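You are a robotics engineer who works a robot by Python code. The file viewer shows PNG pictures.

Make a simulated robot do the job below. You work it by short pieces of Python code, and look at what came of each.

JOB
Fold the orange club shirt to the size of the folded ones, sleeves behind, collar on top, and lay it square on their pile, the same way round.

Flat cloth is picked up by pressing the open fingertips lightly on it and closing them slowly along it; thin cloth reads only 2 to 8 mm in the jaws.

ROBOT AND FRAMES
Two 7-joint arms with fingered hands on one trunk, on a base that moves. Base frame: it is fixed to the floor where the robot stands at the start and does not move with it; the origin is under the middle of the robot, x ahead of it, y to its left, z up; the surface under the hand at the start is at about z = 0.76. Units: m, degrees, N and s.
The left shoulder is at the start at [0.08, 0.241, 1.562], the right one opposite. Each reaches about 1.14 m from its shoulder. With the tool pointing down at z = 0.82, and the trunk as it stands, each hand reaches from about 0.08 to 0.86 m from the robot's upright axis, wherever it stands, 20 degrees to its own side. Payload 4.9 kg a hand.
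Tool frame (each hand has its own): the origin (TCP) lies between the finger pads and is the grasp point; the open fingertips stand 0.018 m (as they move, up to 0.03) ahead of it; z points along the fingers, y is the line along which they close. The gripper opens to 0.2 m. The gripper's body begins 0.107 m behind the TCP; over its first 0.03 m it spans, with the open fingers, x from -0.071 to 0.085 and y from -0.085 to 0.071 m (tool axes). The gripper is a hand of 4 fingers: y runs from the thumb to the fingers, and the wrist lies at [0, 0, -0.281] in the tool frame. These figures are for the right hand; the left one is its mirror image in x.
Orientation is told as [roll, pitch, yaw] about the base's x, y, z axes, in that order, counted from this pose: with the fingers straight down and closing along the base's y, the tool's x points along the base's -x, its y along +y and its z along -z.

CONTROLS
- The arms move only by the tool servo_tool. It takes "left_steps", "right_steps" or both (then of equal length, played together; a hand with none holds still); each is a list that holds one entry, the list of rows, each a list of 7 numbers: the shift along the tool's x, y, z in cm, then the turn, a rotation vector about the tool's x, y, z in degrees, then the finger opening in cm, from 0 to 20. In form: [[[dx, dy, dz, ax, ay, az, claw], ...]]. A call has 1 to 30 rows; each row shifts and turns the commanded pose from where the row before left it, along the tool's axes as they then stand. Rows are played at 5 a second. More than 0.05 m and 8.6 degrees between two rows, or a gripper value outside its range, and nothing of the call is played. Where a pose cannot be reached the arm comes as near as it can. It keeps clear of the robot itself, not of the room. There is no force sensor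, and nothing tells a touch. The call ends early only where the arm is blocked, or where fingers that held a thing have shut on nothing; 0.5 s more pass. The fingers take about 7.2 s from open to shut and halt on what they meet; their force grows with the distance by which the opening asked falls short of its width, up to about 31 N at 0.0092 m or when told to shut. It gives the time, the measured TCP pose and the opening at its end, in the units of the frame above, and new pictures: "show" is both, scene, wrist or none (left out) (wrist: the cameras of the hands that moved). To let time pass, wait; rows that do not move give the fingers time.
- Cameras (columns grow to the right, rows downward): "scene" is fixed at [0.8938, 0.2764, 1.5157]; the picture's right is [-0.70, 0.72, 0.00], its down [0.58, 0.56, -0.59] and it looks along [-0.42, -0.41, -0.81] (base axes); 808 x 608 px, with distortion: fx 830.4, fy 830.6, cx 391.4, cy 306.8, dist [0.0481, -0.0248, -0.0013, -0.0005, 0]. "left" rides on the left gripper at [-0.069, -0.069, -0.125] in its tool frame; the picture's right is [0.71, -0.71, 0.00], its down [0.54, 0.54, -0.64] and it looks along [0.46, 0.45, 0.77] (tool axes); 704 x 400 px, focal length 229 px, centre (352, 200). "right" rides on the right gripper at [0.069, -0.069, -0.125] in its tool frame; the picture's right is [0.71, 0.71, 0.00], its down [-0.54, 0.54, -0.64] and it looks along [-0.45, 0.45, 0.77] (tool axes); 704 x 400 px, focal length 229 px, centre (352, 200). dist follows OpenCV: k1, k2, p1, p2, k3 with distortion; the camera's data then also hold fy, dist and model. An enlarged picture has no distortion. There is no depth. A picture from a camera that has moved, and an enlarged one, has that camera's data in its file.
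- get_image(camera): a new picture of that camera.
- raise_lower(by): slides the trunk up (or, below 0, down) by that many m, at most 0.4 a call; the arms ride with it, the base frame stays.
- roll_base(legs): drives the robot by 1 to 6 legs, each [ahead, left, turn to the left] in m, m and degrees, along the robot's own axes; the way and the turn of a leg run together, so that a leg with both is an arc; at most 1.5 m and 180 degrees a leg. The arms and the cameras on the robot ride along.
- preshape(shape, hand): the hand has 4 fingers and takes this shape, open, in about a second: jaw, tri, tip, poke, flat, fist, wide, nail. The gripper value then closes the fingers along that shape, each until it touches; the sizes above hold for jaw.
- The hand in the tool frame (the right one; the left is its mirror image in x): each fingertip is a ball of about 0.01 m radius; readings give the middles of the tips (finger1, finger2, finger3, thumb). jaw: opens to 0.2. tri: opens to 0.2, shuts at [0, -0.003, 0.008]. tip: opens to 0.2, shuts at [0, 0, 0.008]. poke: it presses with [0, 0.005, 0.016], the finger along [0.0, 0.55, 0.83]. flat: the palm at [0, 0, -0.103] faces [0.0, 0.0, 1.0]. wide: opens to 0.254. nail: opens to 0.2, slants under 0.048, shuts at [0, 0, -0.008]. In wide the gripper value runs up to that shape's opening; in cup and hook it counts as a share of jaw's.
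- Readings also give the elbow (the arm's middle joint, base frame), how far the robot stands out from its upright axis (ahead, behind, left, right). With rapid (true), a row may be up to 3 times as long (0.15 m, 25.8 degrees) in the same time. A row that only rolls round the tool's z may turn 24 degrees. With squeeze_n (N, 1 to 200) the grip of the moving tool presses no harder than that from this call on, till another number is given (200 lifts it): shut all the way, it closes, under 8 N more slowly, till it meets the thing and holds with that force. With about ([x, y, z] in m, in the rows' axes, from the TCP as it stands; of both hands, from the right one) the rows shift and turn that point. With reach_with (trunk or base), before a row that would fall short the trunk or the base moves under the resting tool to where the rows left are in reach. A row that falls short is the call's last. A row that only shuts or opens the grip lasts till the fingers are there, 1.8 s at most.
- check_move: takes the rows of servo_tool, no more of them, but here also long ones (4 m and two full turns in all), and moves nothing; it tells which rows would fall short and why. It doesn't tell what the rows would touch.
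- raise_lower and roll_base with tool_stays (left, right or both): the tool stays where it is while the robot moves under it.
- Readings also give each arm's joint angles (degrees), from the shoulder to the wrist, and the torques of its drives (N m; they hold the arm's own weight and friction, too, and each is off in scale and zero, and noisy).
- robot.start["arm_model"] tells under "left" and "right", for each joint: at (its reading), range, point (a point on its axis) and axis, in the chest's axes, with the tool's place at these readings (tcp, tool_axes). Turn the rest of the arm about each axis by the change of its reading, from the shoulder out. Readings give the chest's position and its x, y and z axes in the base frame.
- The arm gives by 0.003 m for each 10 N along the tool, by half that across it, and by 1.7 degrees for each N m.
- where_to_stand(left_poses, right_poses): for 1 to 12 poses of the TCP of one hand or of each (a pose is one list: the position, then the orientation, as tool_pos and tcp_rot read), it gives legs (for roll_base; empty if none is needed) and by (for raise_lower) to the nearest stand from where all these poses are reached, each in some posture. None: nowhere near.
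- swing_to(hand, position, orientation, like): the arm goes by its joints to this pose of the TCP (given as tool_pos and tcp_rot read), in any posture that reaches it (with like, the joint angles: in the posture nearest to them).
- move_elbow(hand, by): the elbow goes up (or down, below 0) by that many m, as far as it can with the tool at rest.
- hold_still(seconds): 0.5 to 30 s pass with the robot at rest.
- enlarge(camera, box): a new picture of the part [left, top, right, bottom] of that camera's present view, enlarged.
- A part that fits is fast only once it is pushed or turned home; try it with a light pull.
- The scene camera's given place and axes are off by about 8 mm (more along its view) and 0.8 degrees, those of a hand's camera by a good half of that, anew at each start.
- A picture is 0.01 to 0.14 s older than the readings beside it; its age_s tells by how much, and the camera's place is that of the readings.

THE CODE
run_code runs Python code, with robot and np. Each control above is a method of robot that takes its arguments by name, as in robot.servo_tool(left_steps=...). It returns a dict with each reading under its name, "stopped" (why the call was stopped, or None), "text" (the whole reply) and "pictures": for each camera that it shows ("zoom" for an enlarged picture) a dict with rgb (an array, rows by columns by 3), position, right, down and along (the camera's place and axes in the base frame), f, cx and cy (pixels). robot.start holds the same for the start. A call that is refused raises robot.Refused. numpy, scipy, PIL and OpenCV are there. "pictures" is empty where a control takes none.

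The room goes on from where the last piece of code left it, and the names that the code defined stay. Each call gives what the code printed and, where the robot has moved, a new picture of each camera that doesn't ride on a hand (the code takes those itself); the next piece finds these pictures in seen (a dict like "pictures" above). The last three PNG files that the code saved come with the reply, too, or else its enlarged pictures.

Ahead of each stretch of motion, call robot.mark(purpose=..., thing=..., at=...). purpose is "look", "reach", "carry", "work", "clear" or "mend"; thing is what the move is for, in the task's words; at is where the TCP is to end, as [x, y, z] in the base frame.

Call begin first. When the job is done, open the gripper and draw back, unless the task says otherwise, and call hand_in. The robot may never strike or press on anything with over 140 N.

Request:
begin()

```text
The code runs in /workdir/runs/start0.
time_s: 0.0
left_tool_pos: [0.6596, 0.2511, 0.9992]
left_tcp_rot: [0.1, 0.1, 0.0]
left_opening: 0.1999
left_shape: jaw
left_fingertips: [[-0.1103, 0.0001, 0.0077], [-0.0005, 0.1102, 0.0078], [0.1104, 0.0001, 0.0085], [0.0006, -0.11, 0.0076]]
left_joint angles: [-1.8, 18.5, 3.6, 95.7, -1.3, -114.1, 87.8]
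left_joint torques: [0.3, 24.49, 0.16, 11.71, -0.15, 0.01, -0.01]
left_elbow: [0.261, 0.238, 1.151]
right_tool_pos: [0.6398, -0.2251, 1.0859]
right_tcp_rot: [0.1, 0.0, 0.0]
right_opening: 0.1999
right_shape: jaw
right_fingertips: [[0.1088, 0.0005, 0.0075], [-0.0009, 0.1091, 0.0082], [-0.1094, -0.0009, 0.0076], [0.0002, -0.1104, 0.0077]]
right_joint angles: [52.6, 60.5, -91.0, 105.6, 61.0, -96.6, -38.5]
right_joint torques: [1.99, 25.0, 13.27, 6.07, -0.14, 0.1, 0.26]
right_elbow: [0.349, -0.524, 1.341]
trunk travel left (down, up): [-0.58, 0.26]
robot x, y, heading: [-0.0009, -0.0002, 0.0]
stands out: [0.78, 0.3, 0.37, 0.62]
chest position: [0.0068, -0.0013, 1.5618]
chest axes: [[1.0, -0.0001, -0.0044], [0.0001, 1.0, 0.0008], [0.0044, -0.0008, 1.0]]
at 0 s; pictures: scene
```

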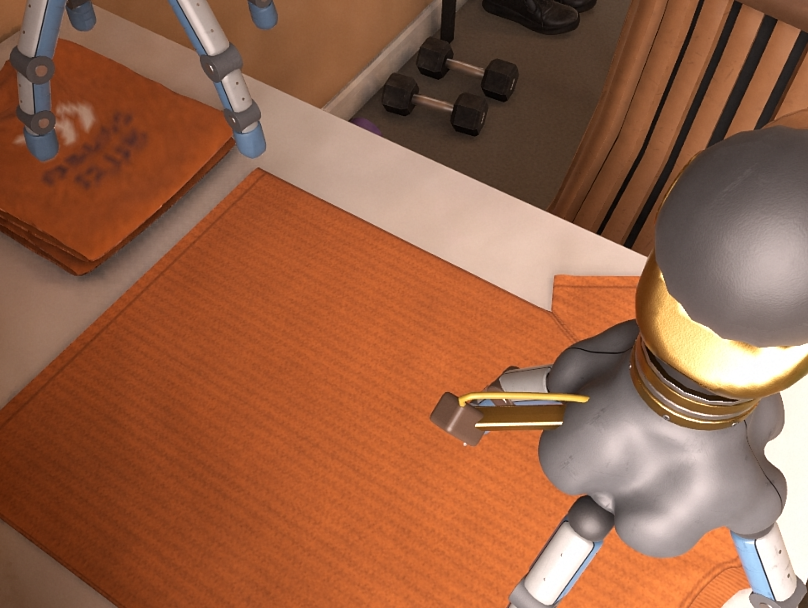

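```python
from PIL import Image
import cv2, os
print(os.getcwd())
print(robot.start.keys())
def save(p,name):
    Image.fromarray(np.asarray(p['rgb']).astype(np.uint8)).save(name)
for c in ['left','right','scene']:
    r=robot.get_image(camera=c)
    print(r['text'])
    p=r['pictures'][c]
    print({k:v for k,v in p.items() if k!='rgb'})
    save(p,c+'0.png')
    globals()['P0_'+c]=p
print(robot.start['arm_model'])
```

```text
/workdir/runs/start0
dict_keys(['stopped', 'text', 'time_s', 'left_tool_pos', 'left_tcp_rot', 'left_opening', 'left_shape', 'left_fingertips', 'left_joint angles', 'left_joint torques', 'left_elbow', 'right_tool_pos', 'right_tcp_rot', 'right_opening', 'right_shape', 'right_fingertips', 'right_joint angles', 'right_joint torques', 'right_elbow', 'trunk travel left (down, up)', 'robot x, y, heading', 'stands out', 'chest position', 'chest axes', 'pictures', 'arm_model'])
taken
{'position': array([0.729 , 0.1812, 1.1243]), 'right': array([-0.7073, -0.7069,  0.0013]), 'down': array([-0.5397,  0.5411,  0.6448]), 'along': array([-0.4566,  0.4554, -0.7643]), 'f': 228.8, 'cx': 352.0, 'cy': 200.0, 'age_s': 0.122}
taken
{'position': array([ 0.5704, -0.2937,  1.2105]), 'right': array([-0.7068,  0.7074,  0.001 ]), 'down': array([0.5425, 0.5411, 0.6425]), 'along': array([ 0.454 ,  0.4547, -0.7662]), 'f': 228.8, 'cx': 352.0, 'cy': 200.0, 'age_s': 0.113}
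taken
{'position': array([0.8938, 0.2764, 1.5157]), 'right': array([-0.6976,  0.7165,  0.    ]), 'down': array([ 0.5785,  0.5633, -0.5899]), 'along': array([-0.4226, -0.4115, -0.8075]), 'f': 830.4, 'cx': 391.4, 'cy': 306.8, 'fy': 830.6, 'dist': array([ 0.0481, -0.0248, -0.0013, -0.0005,  0.    ]), 'model': 'radial', 'age_s': 0.116}
{'left': {'at': [-1.79, 18.55, 3.6, 95.71, -1.31, -114.1, 87.84], 'range': [[-107.0, 107.0], [-66.0, 124.0], [-147.0, 147.0], [2.0, 147.0], [-164.0, 164.0], [-115.0, 115.0], [-172.0, 172.0]], 'point': [[0.0727, 0.2423, 0.1106], [0.0732, 0.2422, 0.0003], [0.1164, 0.2408, -0.1267], [0.2564, 0.2388, -0.4098], [0.3937, 0.243, -0.3927], [0.649, 0.2527, -0.2764], [0.6495, 0.2527, -0.3464]], 'axis': [[-0.0044, 0.0008, 1.0], [-0.0313, -0.9995, 0.0007], [-0.3221, 0.0107, 0.9466], [0.0283, -0.9994, 0.0209], [-0.9095, -0.0344, -0.4142], [0.0378, -0.9993, 0.0], [-0.0065, -0.0002, 1.0]], 'slides': [False, False, False, False, False, False, False], 'tcp': [0.6508, 0.2528, -0.5571], 'tool_axes': [[-1.0, -0.0001, -0.0065], [-0.0001, 1.0, 0.0002], [0.0065, 0.0002, -1.0]]}, 'right': {'at': [52.56, 60.45, -90.98, 105.57, 61.0, -96.64, -38.48], 'range': [[-107.0, 107.0], [-66.0, 124.0], [-147.0, 147.0], [2.0, 147.0], [-164.0, 164.0], [-115.0, 115.0], [-172.0, 172.0]], 'point': [[0.0727, -0.2396, 0.111], [0.0732, -0.2397, 0.0007], [0.1444, -0.3324, -0.0651], [0.3433, -0.5233, -0.2191], [0.4548, -0.4413, -0.2229], [0.6281, -0.2231, -0.1892], [0.6286, -0.2231, -0.2592]], 'axis': [[0.0044, -0.0008, -1.0], [-0.794, -0.6079, -0.003], [0.531, -0.6911, -0.4903], [0.3095, -0.3804, 0.8715], [0.6173, 0.7775, 0.1201], [0.7826, -0.6224, 0.0066], [0.008, -0.0005, -1.0]], 'slides': [False, False, False, False, False, False, False], 'tcp': [0.6303, -0.2233, -0.4699], 'tool_axes':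 [[-1.0, 0.0003, -0.008], [0.0003, 1.0, -0.0005], [0.008, -0.0005, -1.0]]}}
at 0 s; pictures: left0.png, right0.png, scene0.png
```

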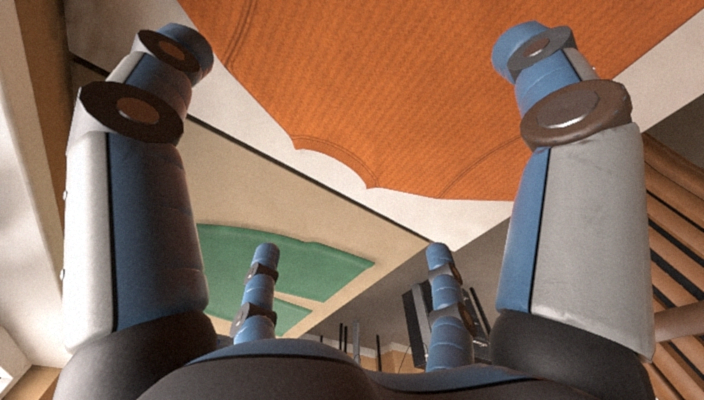

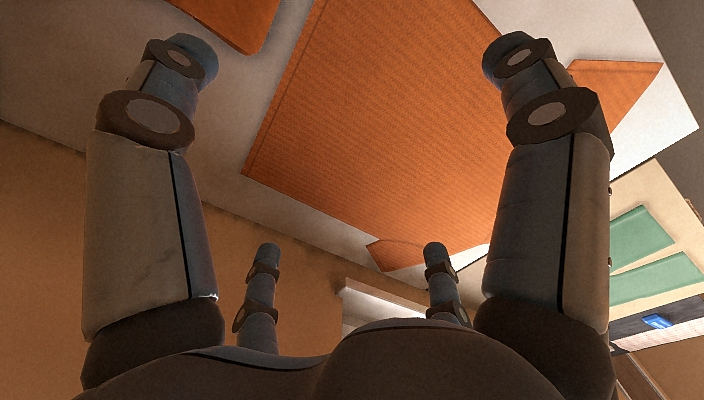

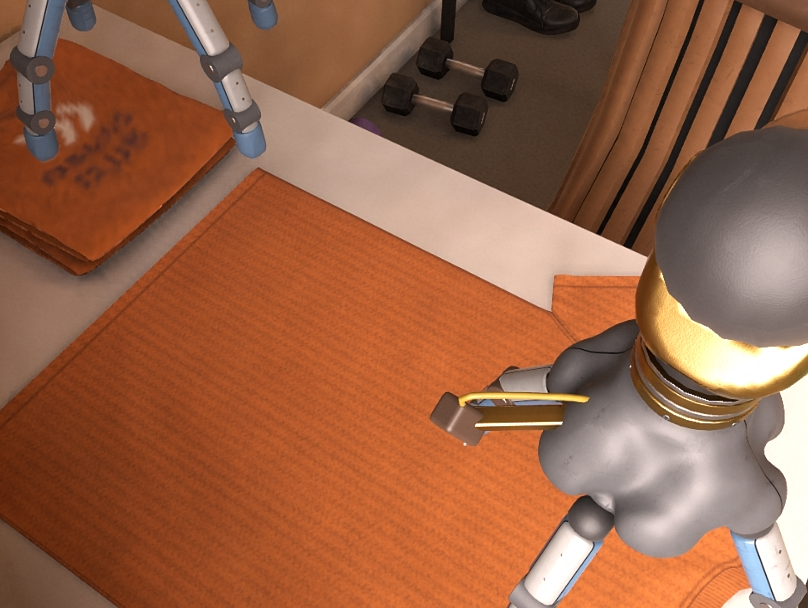

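```python
def proj(p,X):
    X=np.asarray(X,float); d=X-np.asarray(p['position'])
    x=d@np.asarray(p['right']); y=d@np.asarray(p['down']); z=d@np.asarray(p['along'])
    z=np.where(z<1e-3,np.nan,z)
    u=x/z; v=y/z
    if 'dist' in p and p['dist'] is not None:
        k1,k2,p1,p2,k3=p['dist']; r2=u*u+v*v
        bad=r2>0.8
        f=1+k1*r2+k2*r2**2+k3*r2**3
        u,v=u*f+2*p1*u*v+p2*(r2+2*u*u), v*f+p1*(r2+2*v*v)+2*p2*u*v
        u=np.where(bad,np.nan,u)
    return np.stack([p['f']*u+p['cx'],p.get('fy',p['f'])*v+p['cy']],-1)
def ray(p,uv):
    u=(uv[0]-p['cx'])/p['f']; v=(uv[1]-p['cy'])/p.get('fy',p['f'])
    if 'dist' in p and p['dist'] is not None:
        K=np.array([[p['f'],0,p['cx']],[0,p.get('fy',p['f']),p['cy']],[0,0,1]])
        u,v=cv2.undistortPoints(np.array([[uv]],float),K,np.asarray(p['dist'],float))[0,0]
    d=u*np.asarray(p['right'])+v*np.asarray(p['down'])+np.asarray(p['along'])
    return d/np.linalg.norm(d)
def bp(p,uv,z=0.76):
    d=ray(p,uv); o=np.asarray(p['position']); return o+d*(z-o[2])/d[2]
def tri(obs):
    A=np.zeros((3,3)); b=np.zeros(3)
    for p,uv in obs:
        d=ray(p,uv); M=np.eye(3)-np.outer(d,d); A+=M; b+=M@np.asarray(p['position'])
    X=np.linalg.solve(A,b)
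    return X,[np.linalg.norm(np.cross(X-p['position'],ray(p,uv))) for p,uv in obs]
def ortho(p,name=None,z=0.76,xr=(0.1,1.15),yr=(-0.8,0.7),s=750,grid=True,gain=1):
    # picture: up=+x, left=+y
    H=int((xr[1]-xr[0])*s); W=int((yr[1]-yr[0])*s)
    xs=xr[1]-np.arange(H)/s; ys=yr[1]-np.arange(W)/s
    X=np.stack(list(np.meshgrid(xs,ys,indexing='ij'))+[np.full((H,W),z)],-1)
    uv=np.nan_to_num(proj(p,X),nan=-10).astype(np.float32)
    im=cv2.remap(np.asarray(p['rgb']).astype(np.uint8),uv[...,0],uv[...,1],cv2.INTER_CUBIC)
    im=np.clip(im.astype(float)*gain,0,255).astype(np.uint8)
    if grid:
        o=im.copy()
        for x in np.arange(np.ceil(xr[0]*10)/10,xr[1],0.1):
            r=int(round((xr[1]-x)*s)); cv2.line(o,(0,r),(W,r),(0,255,255),1)
        for y in np.arange(np.ceil(yr[0]*10)/10,yr[1],0.1):
            c=int(round((yr[1]-y)*s)); cv2.line(o,(c,0),(c,H),(0,255,255),1)
        im=cv2.addWeighted(im,0.72,o,0.28,0)
        for x in np.arange(np.ceil(xr[0]*10)/10,xr[1],0.1):
            r=int(round((xr[1]-x)*s)); cv2.putText(im,'%.1f'%x,(2,r-2),0,0.45,(0,255,255),1)
        for y in np.arange(np.ceil(yr[0]*10)/10,yr[1],0.1):
            c=int(round((yr[1]-y)*s)); cv2.putText(im,'%.1f'%y,(c+2,12),0,0.45,(0,255,255),1)
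    if name: Image.fromarray(im).save(name)
    return im
ortho(P0_scene,'o_s.png');ortho(P0_left,'o_l.png');ortho(P0_right,'o_r.png',gain=1.4);
```

```text
at 0 s; pictures: o_s.png, o_l.png, o_r.png
```

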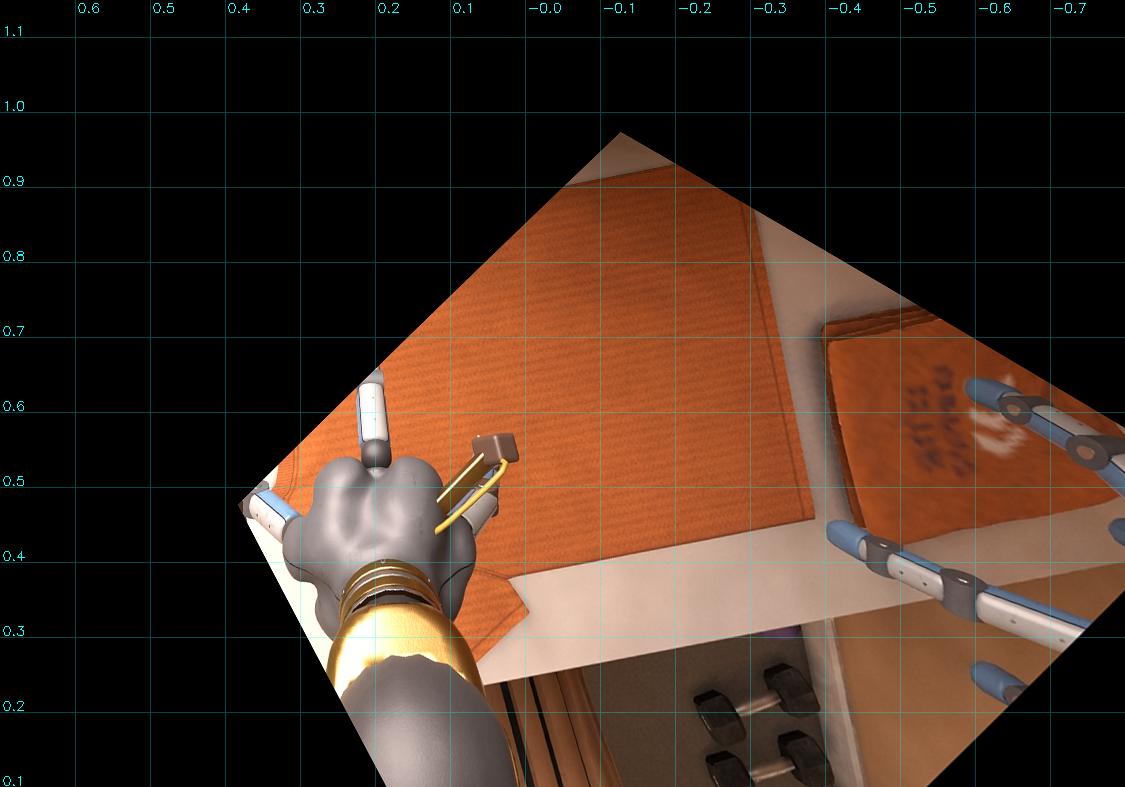

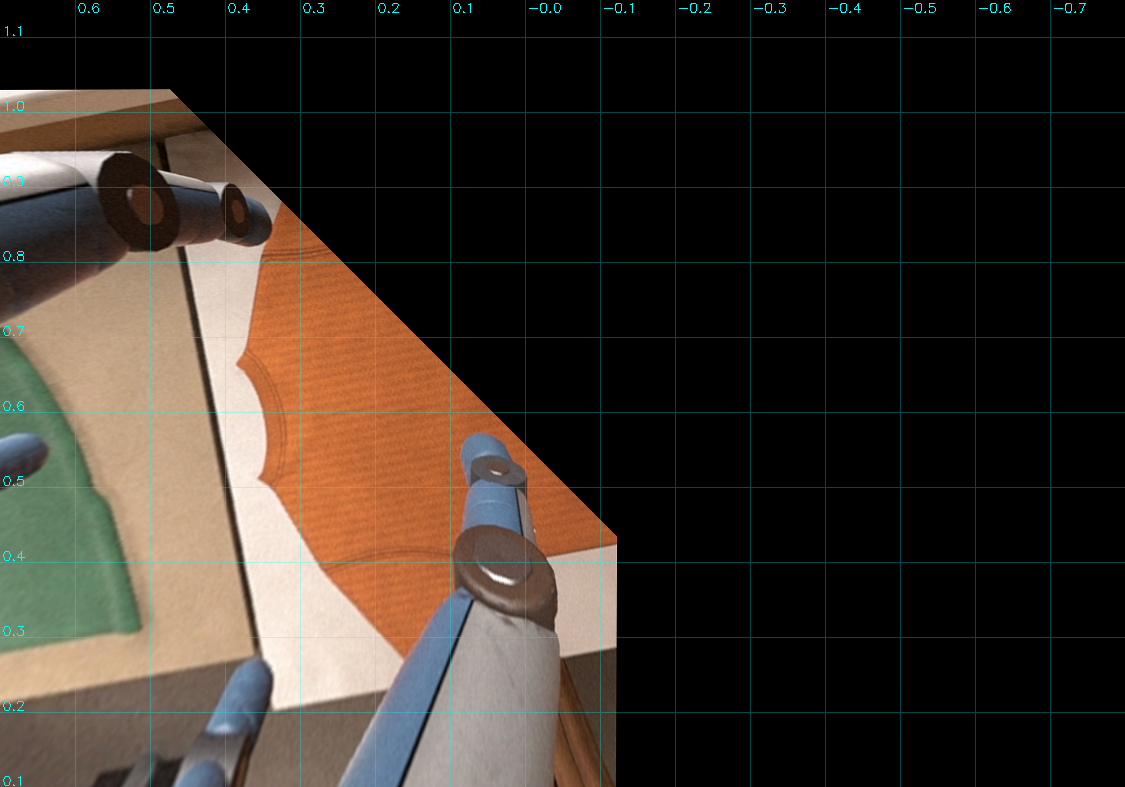

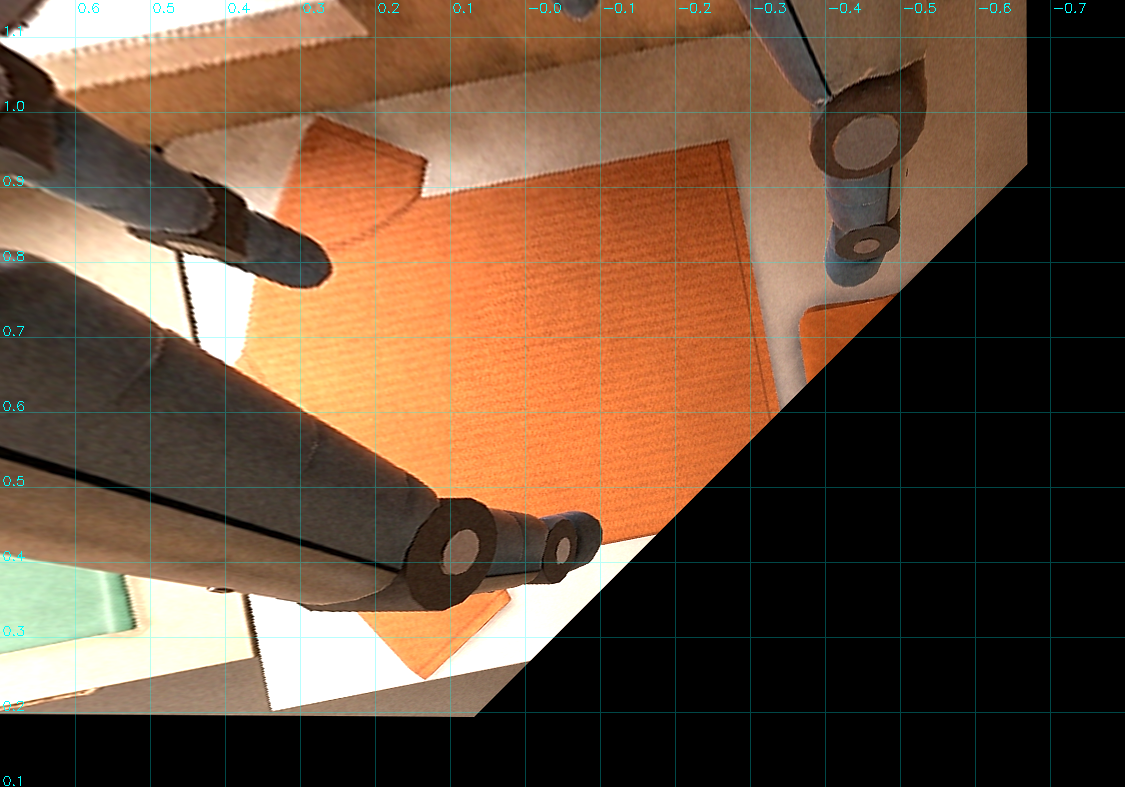

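```python
r=robot.enlarge(camera='scene',box=[0,0,300,300]); Z1=r['pictures']['zoom']; save(Z1,'z1.png'); print({k:v for k,v in Z1.items() if k!='rgb'}, Z1['rgb'].shape)
r=robot.enlarge(camera='right',box=[140,0,340,200]); Z2=r['pictures']['zoom']; save(Z2,'z2.png'); print(Z2['rgb'].shape)
r=robot.enlarge(camera='left',box=[200,40,520,270]); Z3=r['pictures']['zoom']; save(Z3,'z3.png'); print(Z3['rgb'].shape)
```

```text
{'position': array([0.8938, 0.2764, 1.5157]), 'right': array([-0.6976,  0.7165,  0.    ]), 'down': array([ 0.5785,  0.5633, -0.5899]), 'along': array([-0.4226, -0.4115, -0.8075]), 'f': 1699.3, 'cx': 853.0, 'cy': 622.5, 'age_s': 0.116} (609, 808, 3)
(400, 704, 3)
(400, 704, 3)
at 0 s; pictures: z1.png, z2.png, z3.png
```

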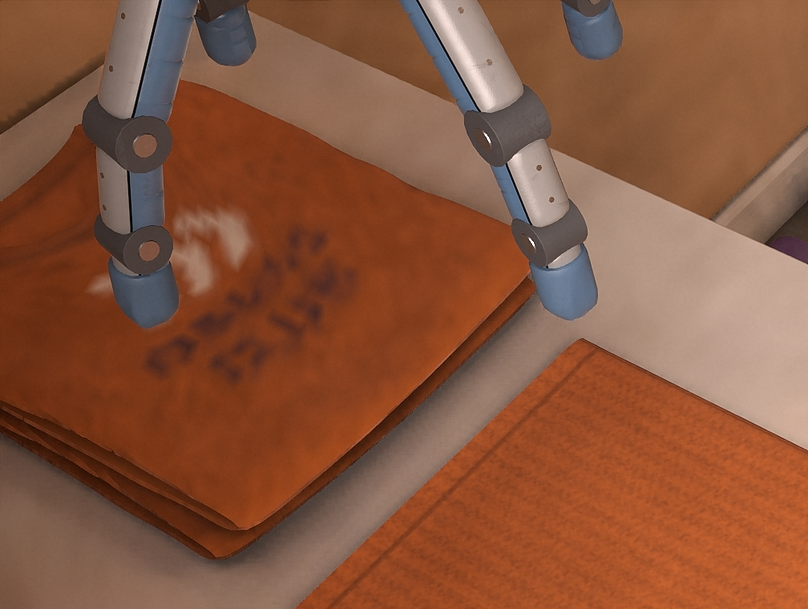

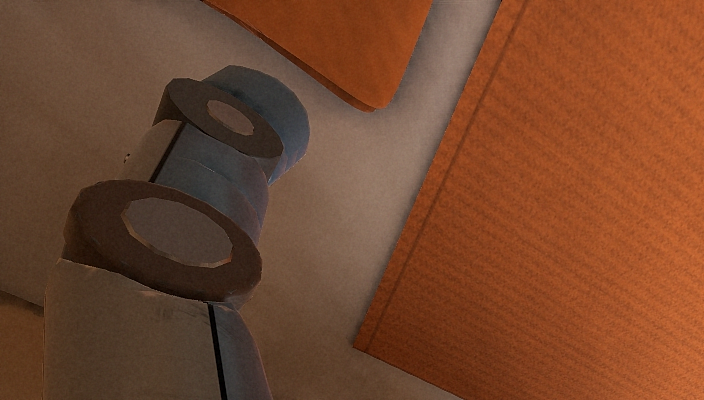

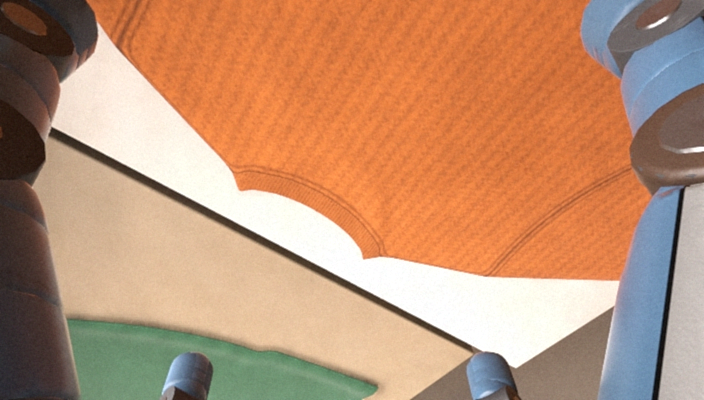

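```python
r=robot.enlarge(camera='right',box=[300,200,520,330]); Z4=r['pictures']['zoom']; Image.fromarray(np.clip(Z4['rgb']*1.3,0,255).astype(np.uint8)).resize((1408,800),Image.BICUBIC).save('z4.png')
r=robot.enlarge(camera='left',box=[0,0,352,400]); Z5=r['pictures']['zoom']; Image.fromarray(Z5['rgb']).resize((1408,800),Image.BICUBIC).save('z5.png')
r=robot.enlarge(camera='right',box=[480,0,704,400]); Z6=r['pictures']['zoom']; Image.fromarray(Z6['rgb']).resize((1408,800),Image.BICUBIC).save('z6.png')
for Z in (Z4,Z5,Z6): print(Z['f'],Z['cx'],Z['cy'])
```

```text
704.0 173.5 0.0
228.8 352.0 200.0
228.8 352.0 200.0
at 0 s; pictures: z4.png, z5.png, z6.png
```

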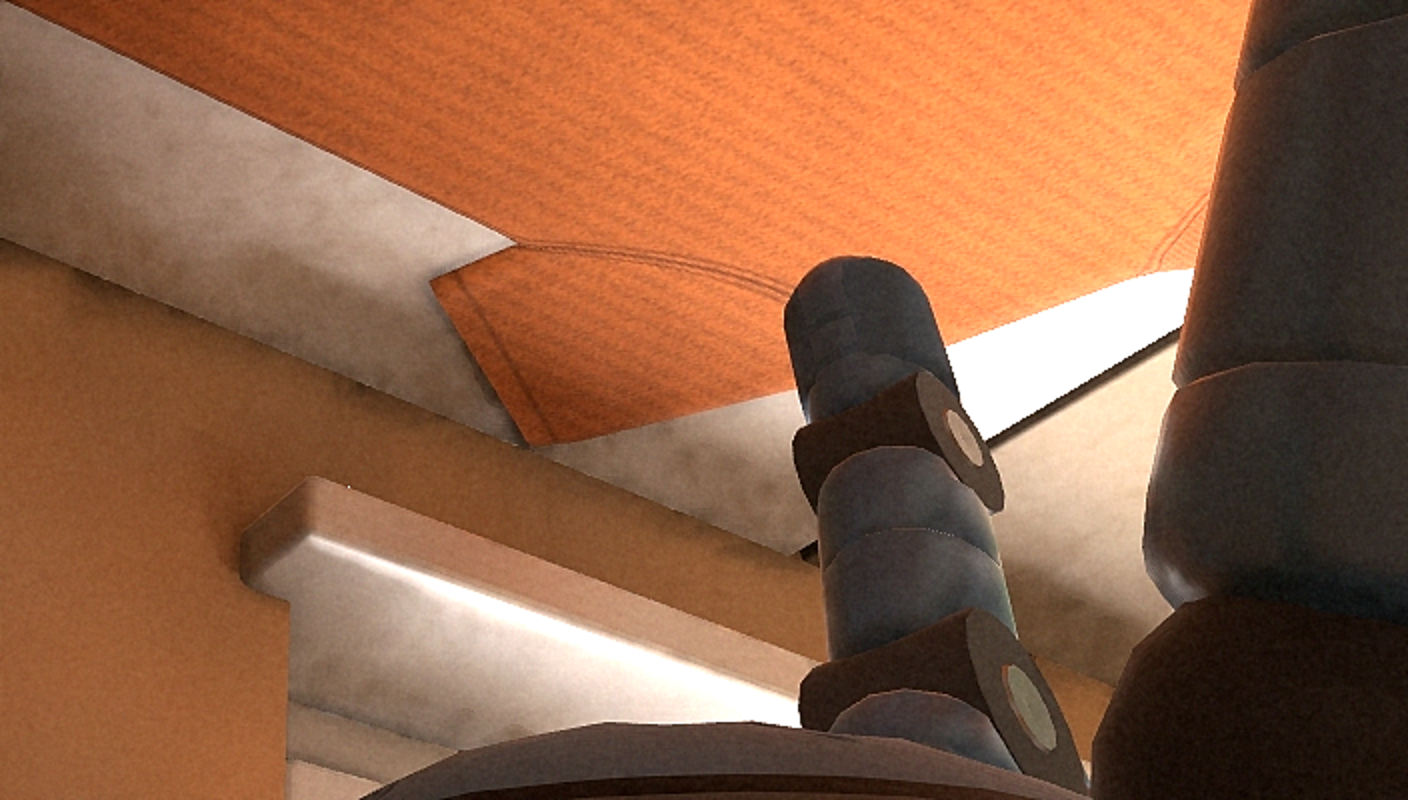

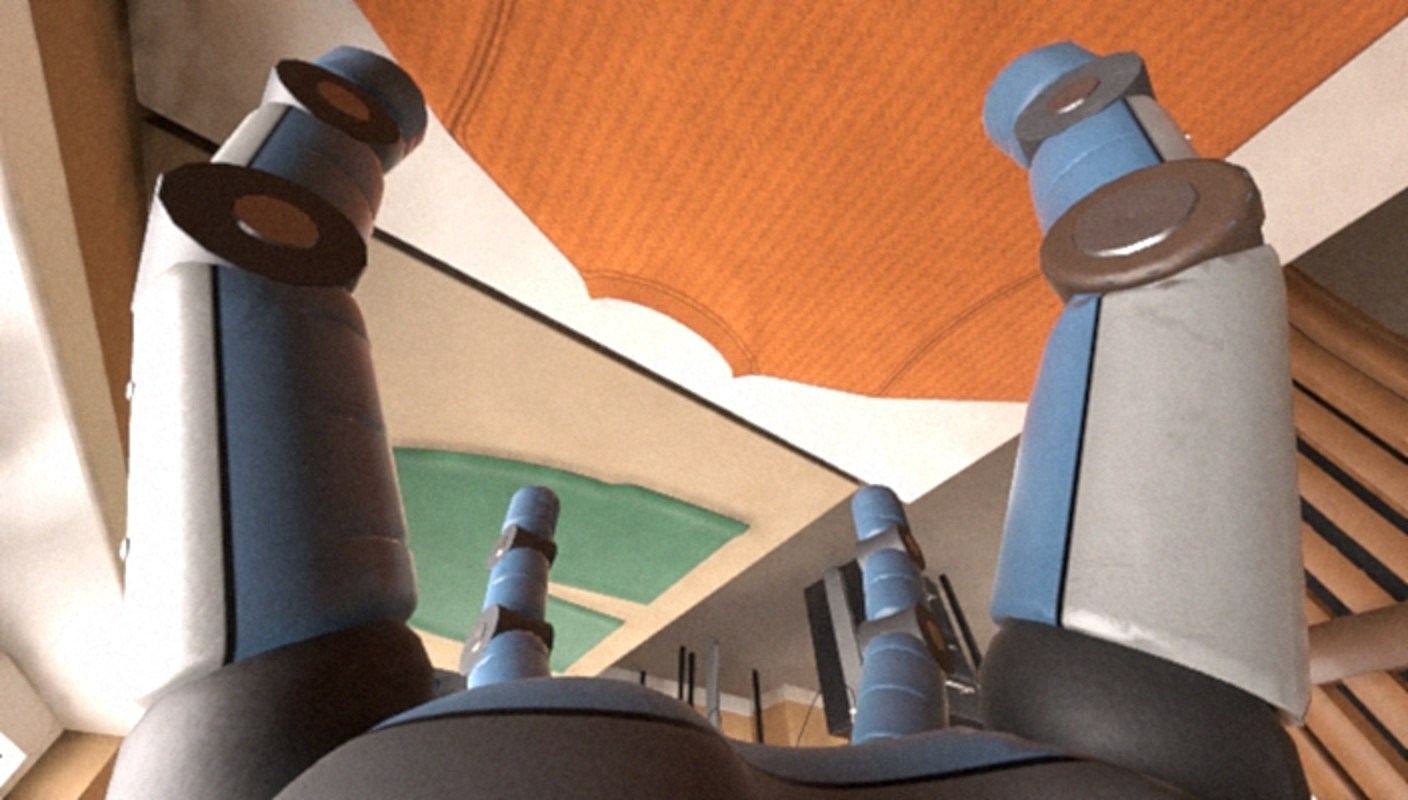

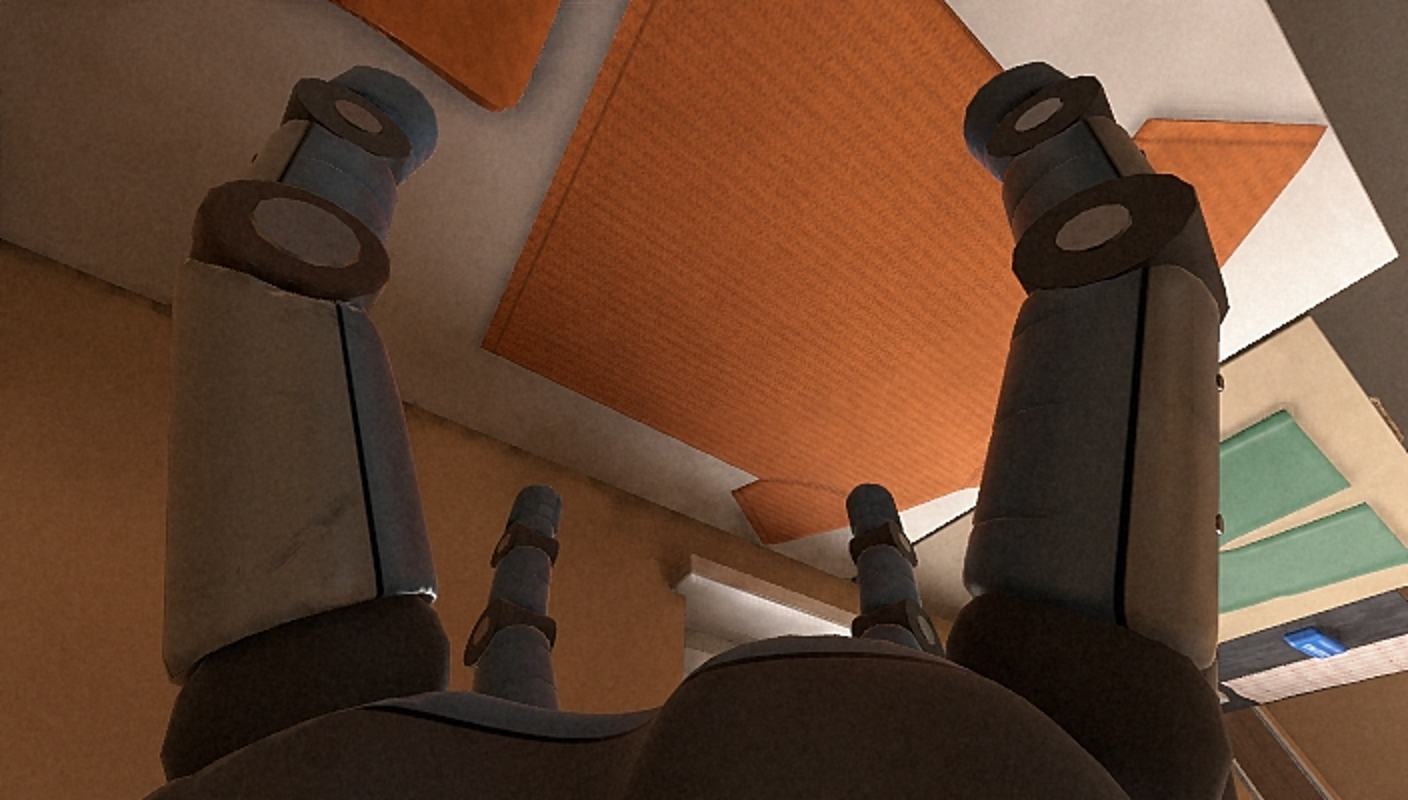

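```python
np.set_printoptions(precision=4,suppress=True,linewidth=160)
def plane(p,a,b):
    n=np.cross(ray(p,a),ray(p,b)); n/=np.linalg.norm(n); return n,n@p['position']
def line2(p1,a1,b1,p2,a2,b2,ys=(0.1,0.3,0.5)):
    n1,d1=plane(p1,a1,b1); n2,d2=plane(p2,a2,b2)
    return np.array([np.linalg.solve(np.array([n1,n2,[0,1,0]]),[d1,d2,y]) for y in ys])
h=lambda *a: np.array(a)/2-0.25
print('sill top',line2(Z4,h(312,535),h(798,712),P0_left,h(0,190),h(120,580)))
print('sill bot',line2(Z4,h(315,477),h(810,657),P0_left,h(35,0),h(122,480)))
print('table far',line2(Z4,h(0,238),h(790,554),P0_left,h(128,0),h(138,110)))
print('table corner NL',tri([(P0_left,h(911,501)),(P0_right,h(1398,255))]))
print('table corner FL',tri([(P0_left,h(139,107)),(Z4,h(793,554))]))
print('green',tri([(P0_left,h(750,526)),(P0_right,h(1286,408))]))
print('near cuff low',tri([(P0_scene,(555,275.5)),(P0_right,h(1149,119))]))
print('pile top corner',tri([(Z1,(247,529)),(Z2,(380,106))]))
for n,p,uv in [('hemF',P0_right,h(482,346)),('hemN',Z1,(582,338)),('armpitF',Z4,h(517,242)),('cuffFlow',Z4,h(430,282)),('cuffFtip',Z4,h(530,447)),('cuffNlow',P0_right,h(1149,119)),('cuffNtip',P0_right,h(1327,126)),('armpitN',P0_scene,(552,311)),('cuffNlow s',P0_scene,(555,275.5)),('colF',Z3,(240,190)),('colN',Z3,(364,259)),('shN',Z3,(487,276)),('shF',Z3,(119,50))]:
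    print(n,bp(p,uv))
```

```text
sill top [[1.0223 0.1    0.8661]
 [0.9676 0.3    0.8798]
 [0.9128 0.5    0.8934]]
sill bot [[0.9846 0.1    0.8629]
 [0.9576 0.3    0.8542]
 [0.9307 0.5    0.8454]]
table far [[1.0351 0.1    0.7609]
 [1.0031 0.3    0.7553]
 [0.9711 0.5    0.7496]]
table corner NL (array([0.207 , 0.3304, 0.7627]), [np.float64(0.0013248425705637264), np.float64(0.0013248425705636912)])
table corner FL (array([0.9577, 0.479 , 0.7662]), [np.float64(0.0027093281698677926), np.float64(0.0027093281698676286)])
green (array([0.3145, 0.5088, 0.765 ]), [np.float64(0.0011629902872937869), np.float64(0.0011629902872937932)])
near cuff low (array([0.3583, 0.0051, 0.7854]), [np.float64(0.004320523559258642), np.float64(0.004320523559258744)])
pile top corner (array([ 0.7076, -0.3593,  0.8111]), [np.float64(0.0012103924511575406), np.float64(0.0012103924511577197)])
hemF [ 0.9621 -0.269   0.76  ]
hemN [ 0.4585 -0.3848  0.76  ]
armpitF [0.8877 0.1409 0.76  ]
cuffFlow [0.9385 0.1332 0.76  ]
cuffFtip [0.9985 0.2815 0.76  ]
cuffNlow [0.3506 0.0204 0.76  ]
cuffNtip [0.2442 0.1342 0.76  ]
armpitN [0.3769 0.0244 0.76  ]
cuffNlow s [ 0.3342 -0.0043  0.76  ]
colF [0.6638 0.3857 0.76  ]
colN [0.5108 0.3567 0.76  ]
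shN [0.3881 0.2703 0.76  ]
shF [0.8068 0.3527 0.76  ]
at 0 s; pictures: none, as the robot has not moved
```

```python
from scipy.spatial.transform import Rotation as Rot
from scipy.optimize import least_squares
TH=np.radians(10.7); O=np.array([0.718,-0.3175]); Vv=np.array([np.cos(TH),np.sin(TH)]); Uv=np.array([-np.sin(TH),np.cos(TH)])
def uv(X): X=np.asarray(X); d=X[...,:2]-O; return np.stack([d@Uv,d@Vv],-1)
def xyz(u,v,z): return np.array([*(O+u*Uv+v*Vv),z])
for n,px,z in [('db1',(400,95),0.04),('db1b',(470,113),0.04),('db2',(433,57),.04),('db2b',(500,78),.04),('ball',(365,125),0.05),('shoe',(575,20),0),('skirt1',(350,118),0),('skirt2',(440,30),0),('leg',(447,38),0),('ped',(555,212),0.1),('ped2',(600,130),0.1),('ped3',(630,0),0.1)]:
    X=bp(P0_scene,px,z); print(n,X,uv(X))
for n,px,z in [('pile c1',(247,529),0.795),('pile c2',(535,255),0.795),('pile c3',(190,80),0.795),('collar',(77,126),0.795),('tab r1',(0,132),0.76),('tab r2',(100,66),0.76),('tab n',(250,12),0.76),('tab n2',(808,270),0.76)]:
    X=bp(Z1,px,z); print(n,X,uv(X))
print('origin',uv([0,0,0]))
S=robot.start
def Rtool(rpy): return Rot.from_euler('xyz',rpy,degrees=True).as_matrix()@np.diag([-1,1,-1.])
tips=np.array(S['right_tool_pos'])+np.array(S['right_fingertips'])@Rtool(S['right_tcp_rot']).T
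print(tips,proj(P0_scene,tips),proj(Z1,tips))
print(proj(P0_right,tips))
tips=np.array(S['left_tool_pos'])+np.array(S['left_fingertips'])@Rtool(S['left_tcp_rot']).T
print(tips,proj(P0_scene,tips),proj(P0_left,tips))
r=robot.enlarge(camera='scene',box=[500,0,808,300]); save(r['pictures']['zoom'],'z7.png')
print(robot.where_to_stand(left_poses=[[*xyz(0.50,0.28,0.78),0,0,10.7]],right_poses=[[*xyz(0.02,0.225,0.78),0,0,10.7]])['text'])
print(robot.where_to_stand(left_poses=[[*xyz(0.52,-0.34,0.78),0,0,10.7]],right_poses=[[*xyz(0.02,-0.225,0.78),0,0,10.7]])['text'])
```

```text
db1 [-0.4003 -0.9513  0.04  ] [-0.4152 -1.2166]
db1b [-0.4774 -0.7688  0.04  ] [-0.2215 -1.2584]
db2 [-0.5806 -0.9964  0.04  ] [-0.426 -1.402]
db2b [-0.6415 -0.8034  0.04  ] [-0.225  -1.4261]
ball [-0.2435 -0.9265  0.05  ] [-0.4199 -1.0579]
shoe [-1.0429 -0.8428  0.    ] [-0.1892 -1.8278]
skirt1 [-0.2735 -1.0162  0.    ] [-0.5025 -1.104 ]
skirt2 [-0.7275 -1.101   0.    ] [-0.5015 -1.5658]
leg [-0.7137 -1.0607  0.    ] [-0.4644 -1.5448]
ped [-0.3023 -0.3637  0.1   ] [ 0.144  -1.0111]
ped2 [-0.5981 -0.4528  0.1   ] [ 0.1114 -1.3183]
ped3 [-1.0976 -0.7125  0.1   ] [-0.051  -1.8574]
pile c1 [ 0.7026 -0.3727  0.795 ] [-0.0513 -0.0254]
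pile c2 [ 0.4516 -0.431   0.795 ] [-0.0621 -0.2828]
pile c3 [ 0.5037 -0.7373  0.795 ] [-0.3727 -0.2885]
collar [ 0.584  -0.7486  0.795 ] [-0.3987 -0.2117]
tab r1 [ 0.6099 -0.831   0.76  ] [-0.4845 -0.2016]
tab r2 [ 0.5212 -0.8473  0.76  ] [-0.484  -0.2918]
tab n [ 0.408  -0.8251  0.76  ] [-0.4412 -0.3989]
tab n2 [ 0.3157 -0.3273  0.76  ] [ 0.0651 -0.3971]
origin [ 0.4453 -0.6466]
[[ 0.531  -0.2246  1.0784]
 [ 0.6407 -0.116   1.0779]
 [ 0.7492 -0.226   1.0783]
 [ 0.6396 -0.3355  1.078 ]] [[267.1327  31.9   ]
 [251.2722 160.4305]
 [ 41.5355 159.8985]
 [ 83.6097  31.2519]] [[600.5405  64.1948]
 [567.2636 324.186 ]
 [144.0836 325.2866]
 [230.4465  65.6418]]
[[504.7422  62.7208]
 [433.0188 252.4123]
 [267.6632 252.2485]
 [194.1493  59.0315]]
[[0.7699 0.2512 0.9913]
 [0.6601 0.3613 0.9916]
 [0.5492 0.2512 0.9909]
 [0.659  0.1411 0.9914]] [[509.1134 691.5569]
 [778.3361 689.9561]
 [711.9776 445.1349]
 [487.5486 446.6126]] [[195.4627  60.6908]
 [268.1611 252.2516]
 [434.1281 251.8202]
 [506.1823  61.8789]]
legs: [[0.225, -0.075, 0.0]]
by: -0.3
legs: []
by: 0.0
at 0 s; pictures: scene, z7.png
```

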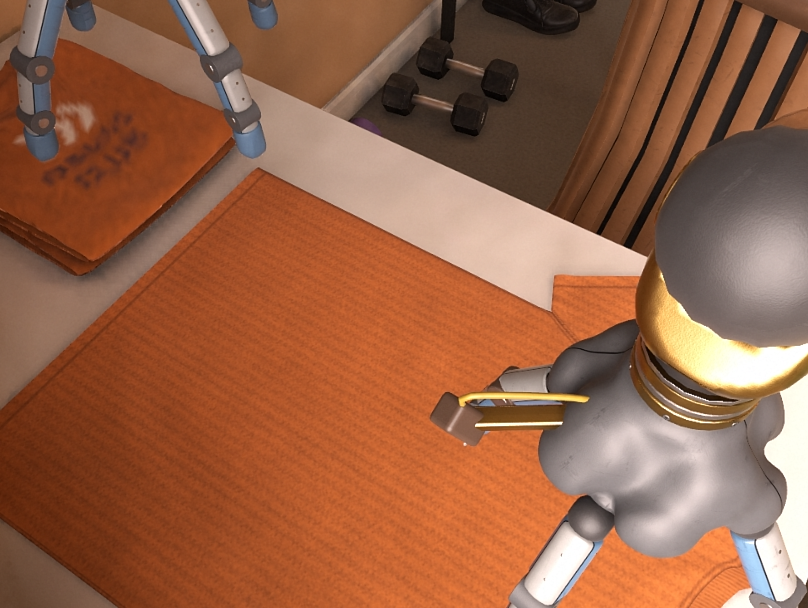

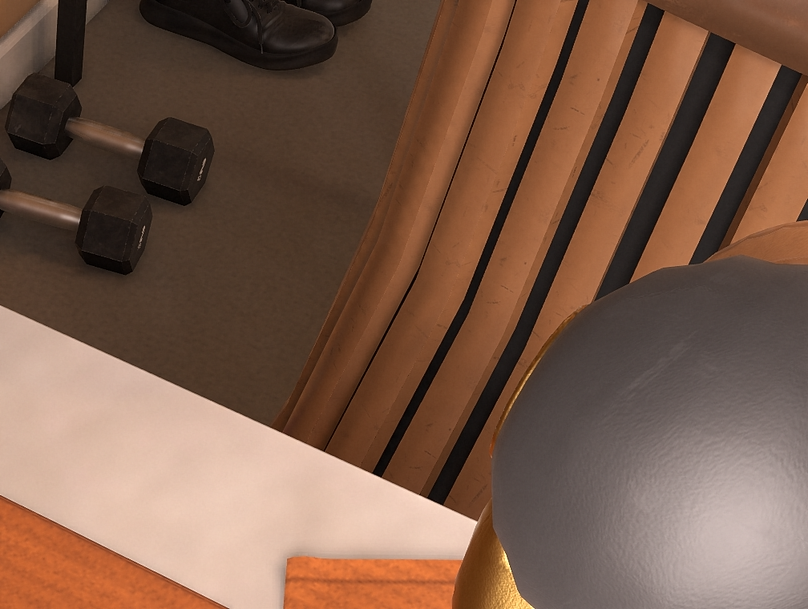

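```python
CAL={'scene':np.zeros(6),'left':np.zeros(6),'right':np.zeros(6)}
def cal(p,cam,c=None):
    c=CAL[cam] if c is None else c
    A=np.array([p['right'],p['down'],p['along']]).T
    u_,s_,vt=np.linalg.svd(A); A=u_@vt
    q=dict(p); q['position']=np.asarray(p['position'])+A@c[3:]
    A2=A@Rot.from_rotvec(c[:3]).as_matrix()
    q['right'],q['down'],q['along']=A2.T
    return q
tipsR=np.array(S['right_tool_pos'])+np.array(S['right_fingertips'])@Rtool(S['right_tcp_rot']).T
tipsL=np.array(S['left_tool_pos'])+np.array(S['left_fingertips'])@Rtool(S['left_tcp_rot']).T
known=[('scene',Z1,tipsR[2],(145,296),3),('scene',Z1,tipsR[1],(567,290),3),('scene',Z1,tipsR[0],(595,35),3),('scene',Z1,tipsR[3],(229,39),3),
 ('right',P0_right,tipsR[1],h(870,507),1.5),('right',P0_right,tipsR[2],h(536,508),1.5),('left',P0_left,tipsL[1],h(535,508),1.5),('left',P0_left,tipsL[2],h(876,508),1.5)]
pts={'tNL':[('left',P0_left,h(911,501)),('right',P0_right,h(1398,255))],
 'tFL':[('left',P0_left,h(139,107)),('right',Z4,h(793,554))],
 'cuffNlow':[('scene',P0_scene,(555,275.5)),('right',P0_right,h(1149,119))],
 'green':[('left',P0_left,h(750,526)),('right',P0_right,h(1286,408))]}
lines={'tnear':[('scene',Z1,(250,12)),('scene',Z1,(808,270)),('scene',P0_scene,(640,239.5)),('right',P0_right,h(1268,0)),('right',P0_right,h(1398,255)),('left',P0_left,h(1408,186)),('left',P0_left,h(911,501))],
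 'snear':[('scene',Z1,(582,338)),('scene',P0_scene,(552,311)),('right',P0_right,h(946,0)),('right',P0_right,h(1000,68)),('left',P0_left,h(1408,15)),('left',P0_left,h(1228,152))],
 'hem':[('scene',Z1,(582,338)),('scene',P0_scene,(0,411)),('right',P0_right,h(629,0)),('right',P0_right,h(482,346))],
 'sfar':[('scene',P0_scene,(0,518)),('scene',P0_scene,(119,607)),('right',P0_right,h(482,346)),('right',Z4,h(517,242))]}
def res(x,verbose=False):
    C={'scene':x[:6],'left':x[6:12],'right':x[12:18]}; zt=x[18]; r=[]
    r+=list(x[:3]/np.radians(0.7))+list(x[3:6]/np.array([.005,.005,.008]))
    for k in (6,12): r+=list(x[k:k+3]/np.radians(0.35))+list(x[k+3:k+6]/.003)
    r.append((zt-0.76)/0.006)
    for cam,p,X,px,s in known: r+=list((proj(cal(p,cam,C[cam]),X)-px)/s)
    for n,ob in pts.items():
        Q=np.array([bp(cal(p,cam,C[cam]),px,zt+(0.004 if n=='green' else 0))[:2] for cam,p,px in ob]); e=(Q-Q.mean(0)); r+=list(e.ravel()/(0.003 if n in('tFL','green') else 0.0015))
        if verbose: print(n,Q.mean(0),e.ravel())
    for n,ob in lines.items():
        Q=np.array([bp(cal(p,cam,C[cam]),px,zt)[:2] for cam,p,px in ob]); Q0=Q-Q.mean(0)
        d=Q[1]-Q[0] if n!='tnear' else Q[-1]-Q[0]; d/=np.linalg.norm(d); nn=np.array([-d[1],d[0]])
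        a=Q0@d; b=Q0@nn; k=(a@b)/(a@a); e=b-k*a; r+=list(e/0.0012)
        if verbose: print(n,np.degrees(np.arctan2(d[1],d[0])+k),e)
    return np.array(r)
x0=np.zeros(19); x0[18]=0.76
sol=least_squares(res,x0,x_scale=0.01); x=sol.x; res(x,True)
print(np.degrees(x[:3]),x[3:6],np.degrees(x[6:9]),x[9:12],np.degrees(x[12:15]),x[15:18],x[18],sol.cost, np.sqrt(np.linalg.inv(sol.jac.T@sol.jac)[18,18]))
CAL={'scene':x[:6],'left':x[6:12],'right':x[12:18]}; ZT=x[18]
for n,c,p,px in [('hemF','right',P0_right,h(482,346)),('hemN','scene',Z1,(582,338)),('armpitF','right',Z4,h(517,242)),('cuffFlow','right',Z4,h(430,282)),('cuffFtip','right',Z4,h(530,447)),('cuffNlow','right',P0_right,h(1149,119)),('cuffNtip','right',P0_right,h(1327,126)),('armpitN','scene',P0_scene,(552,311)),('colF','left',Z3,(240,190)),('colN','left',Z3,(364,259)),('shN','left',Z3,(487,276)),('shF','left',Z3,(119,50)),('tab r1','scene',Z1,(0,132)),('tab r2','scene',Z1,(100,66)),('tab n','scene',Z1,(250,12))]:
    X=bp(cal(p,c),px,ZT); print(n,X,uv(X))
X,e=tri([(cal(Z1,'scene'),(247,529)),(cal(Z2,'right'),(380,106))]); print(X,e,uv(X))
```

```text
tNL [0.2098 0.3272] [-0.0003  0.0005  0.0003 -0.0005]
tFL [0.9553 0.4766] [-0.0013  0.0002  0.0013 -0.0002]
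cuffNlow [0.3579 0.0144] [ 0.0028 -0.0002 -0.0028  0.0002]
green [0.3183 0.5019] [ 0.0001  0.0008 -0.0001 -0.0008]
tnear 100.8186777787532 [ 0.0029 -0.0089  0.0091 -0.0009 -0.0015  0.0004 -0.0011]
snear 100.19448777030783 [-0.001  -0.0004  0.0015  0.0004  0.0005 -0.001 ]
hem 10.44207705447009 [ 0.0012 -0.0031 -0.0009  0.0028]
sfar 100.13398026960844 [-0.0004  0.0003  0.0002 -0.0001]
[-0.3987 -0.0387  1.0054] [-0.0009  0.0111 -0.0032] [-0.3776  0.4884  0.0673] [-0.0023 -0.0019  0.0019] [-0.0832 -0.003   0.1199] [-0.002  -0.0011 -0.0003] 0.7669764875036346 86.00180257338712 0.002315478898183221
hemF [ 0.9564 -0.2713  0.767 ] [0.0011 0.2428]
hemN [ 0.4757 -0.3616  0.767 ] [ 0.0017 -0.2463]
armpitF [0.8845 0.1327 0.767 ] [0.4115 0.2472]
cuffFlow [0.9345 0.1251 0.767 ] [0.3947 0.2949]
cuffFtip [0.9942 0.2715 0.767 ] [0.5275 0.3808]
cuffNlow [0.3551 0.0146 0.767 ] [ 0.3937 -0.2949]
cuffNtip [0.2504 0.1271 0.767 ] [ 0.5237 -0.3769]
armpitN [0.4026 0.0416 0.767 ] [ 0.4114 -0.2433]
colF [0.6628 0.3816 0.767 ] [0.6972 0.0755]
colN [0.5128 0.3533 0.767 ] [ 0.6972 -0.077 ]
shN [0.392  0.2685 0.767 ] [ 0.6363 -0.2116]
shF [0.8021 0.3494 0.767 ] [0.6396 0.2065]
tab r1 [ 0.6169 -0.8058  0.767 ] [-0.4611 -0.1901]
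tab r2 [ 0.5298 -0.8192  0.767 ] [-0.458  -0.2781]
tab n [ 0.4197 -0.7937  0.767 ] [-0.4125 -0.3815]
[ 0.7133 -0.3631  0.7946] [np.float64(0.0017209621033488687), np.float64(0.001720962103348918)] [-0.044  -0.0131]
at 0 s; pictures: none, as the robot has not moved
```

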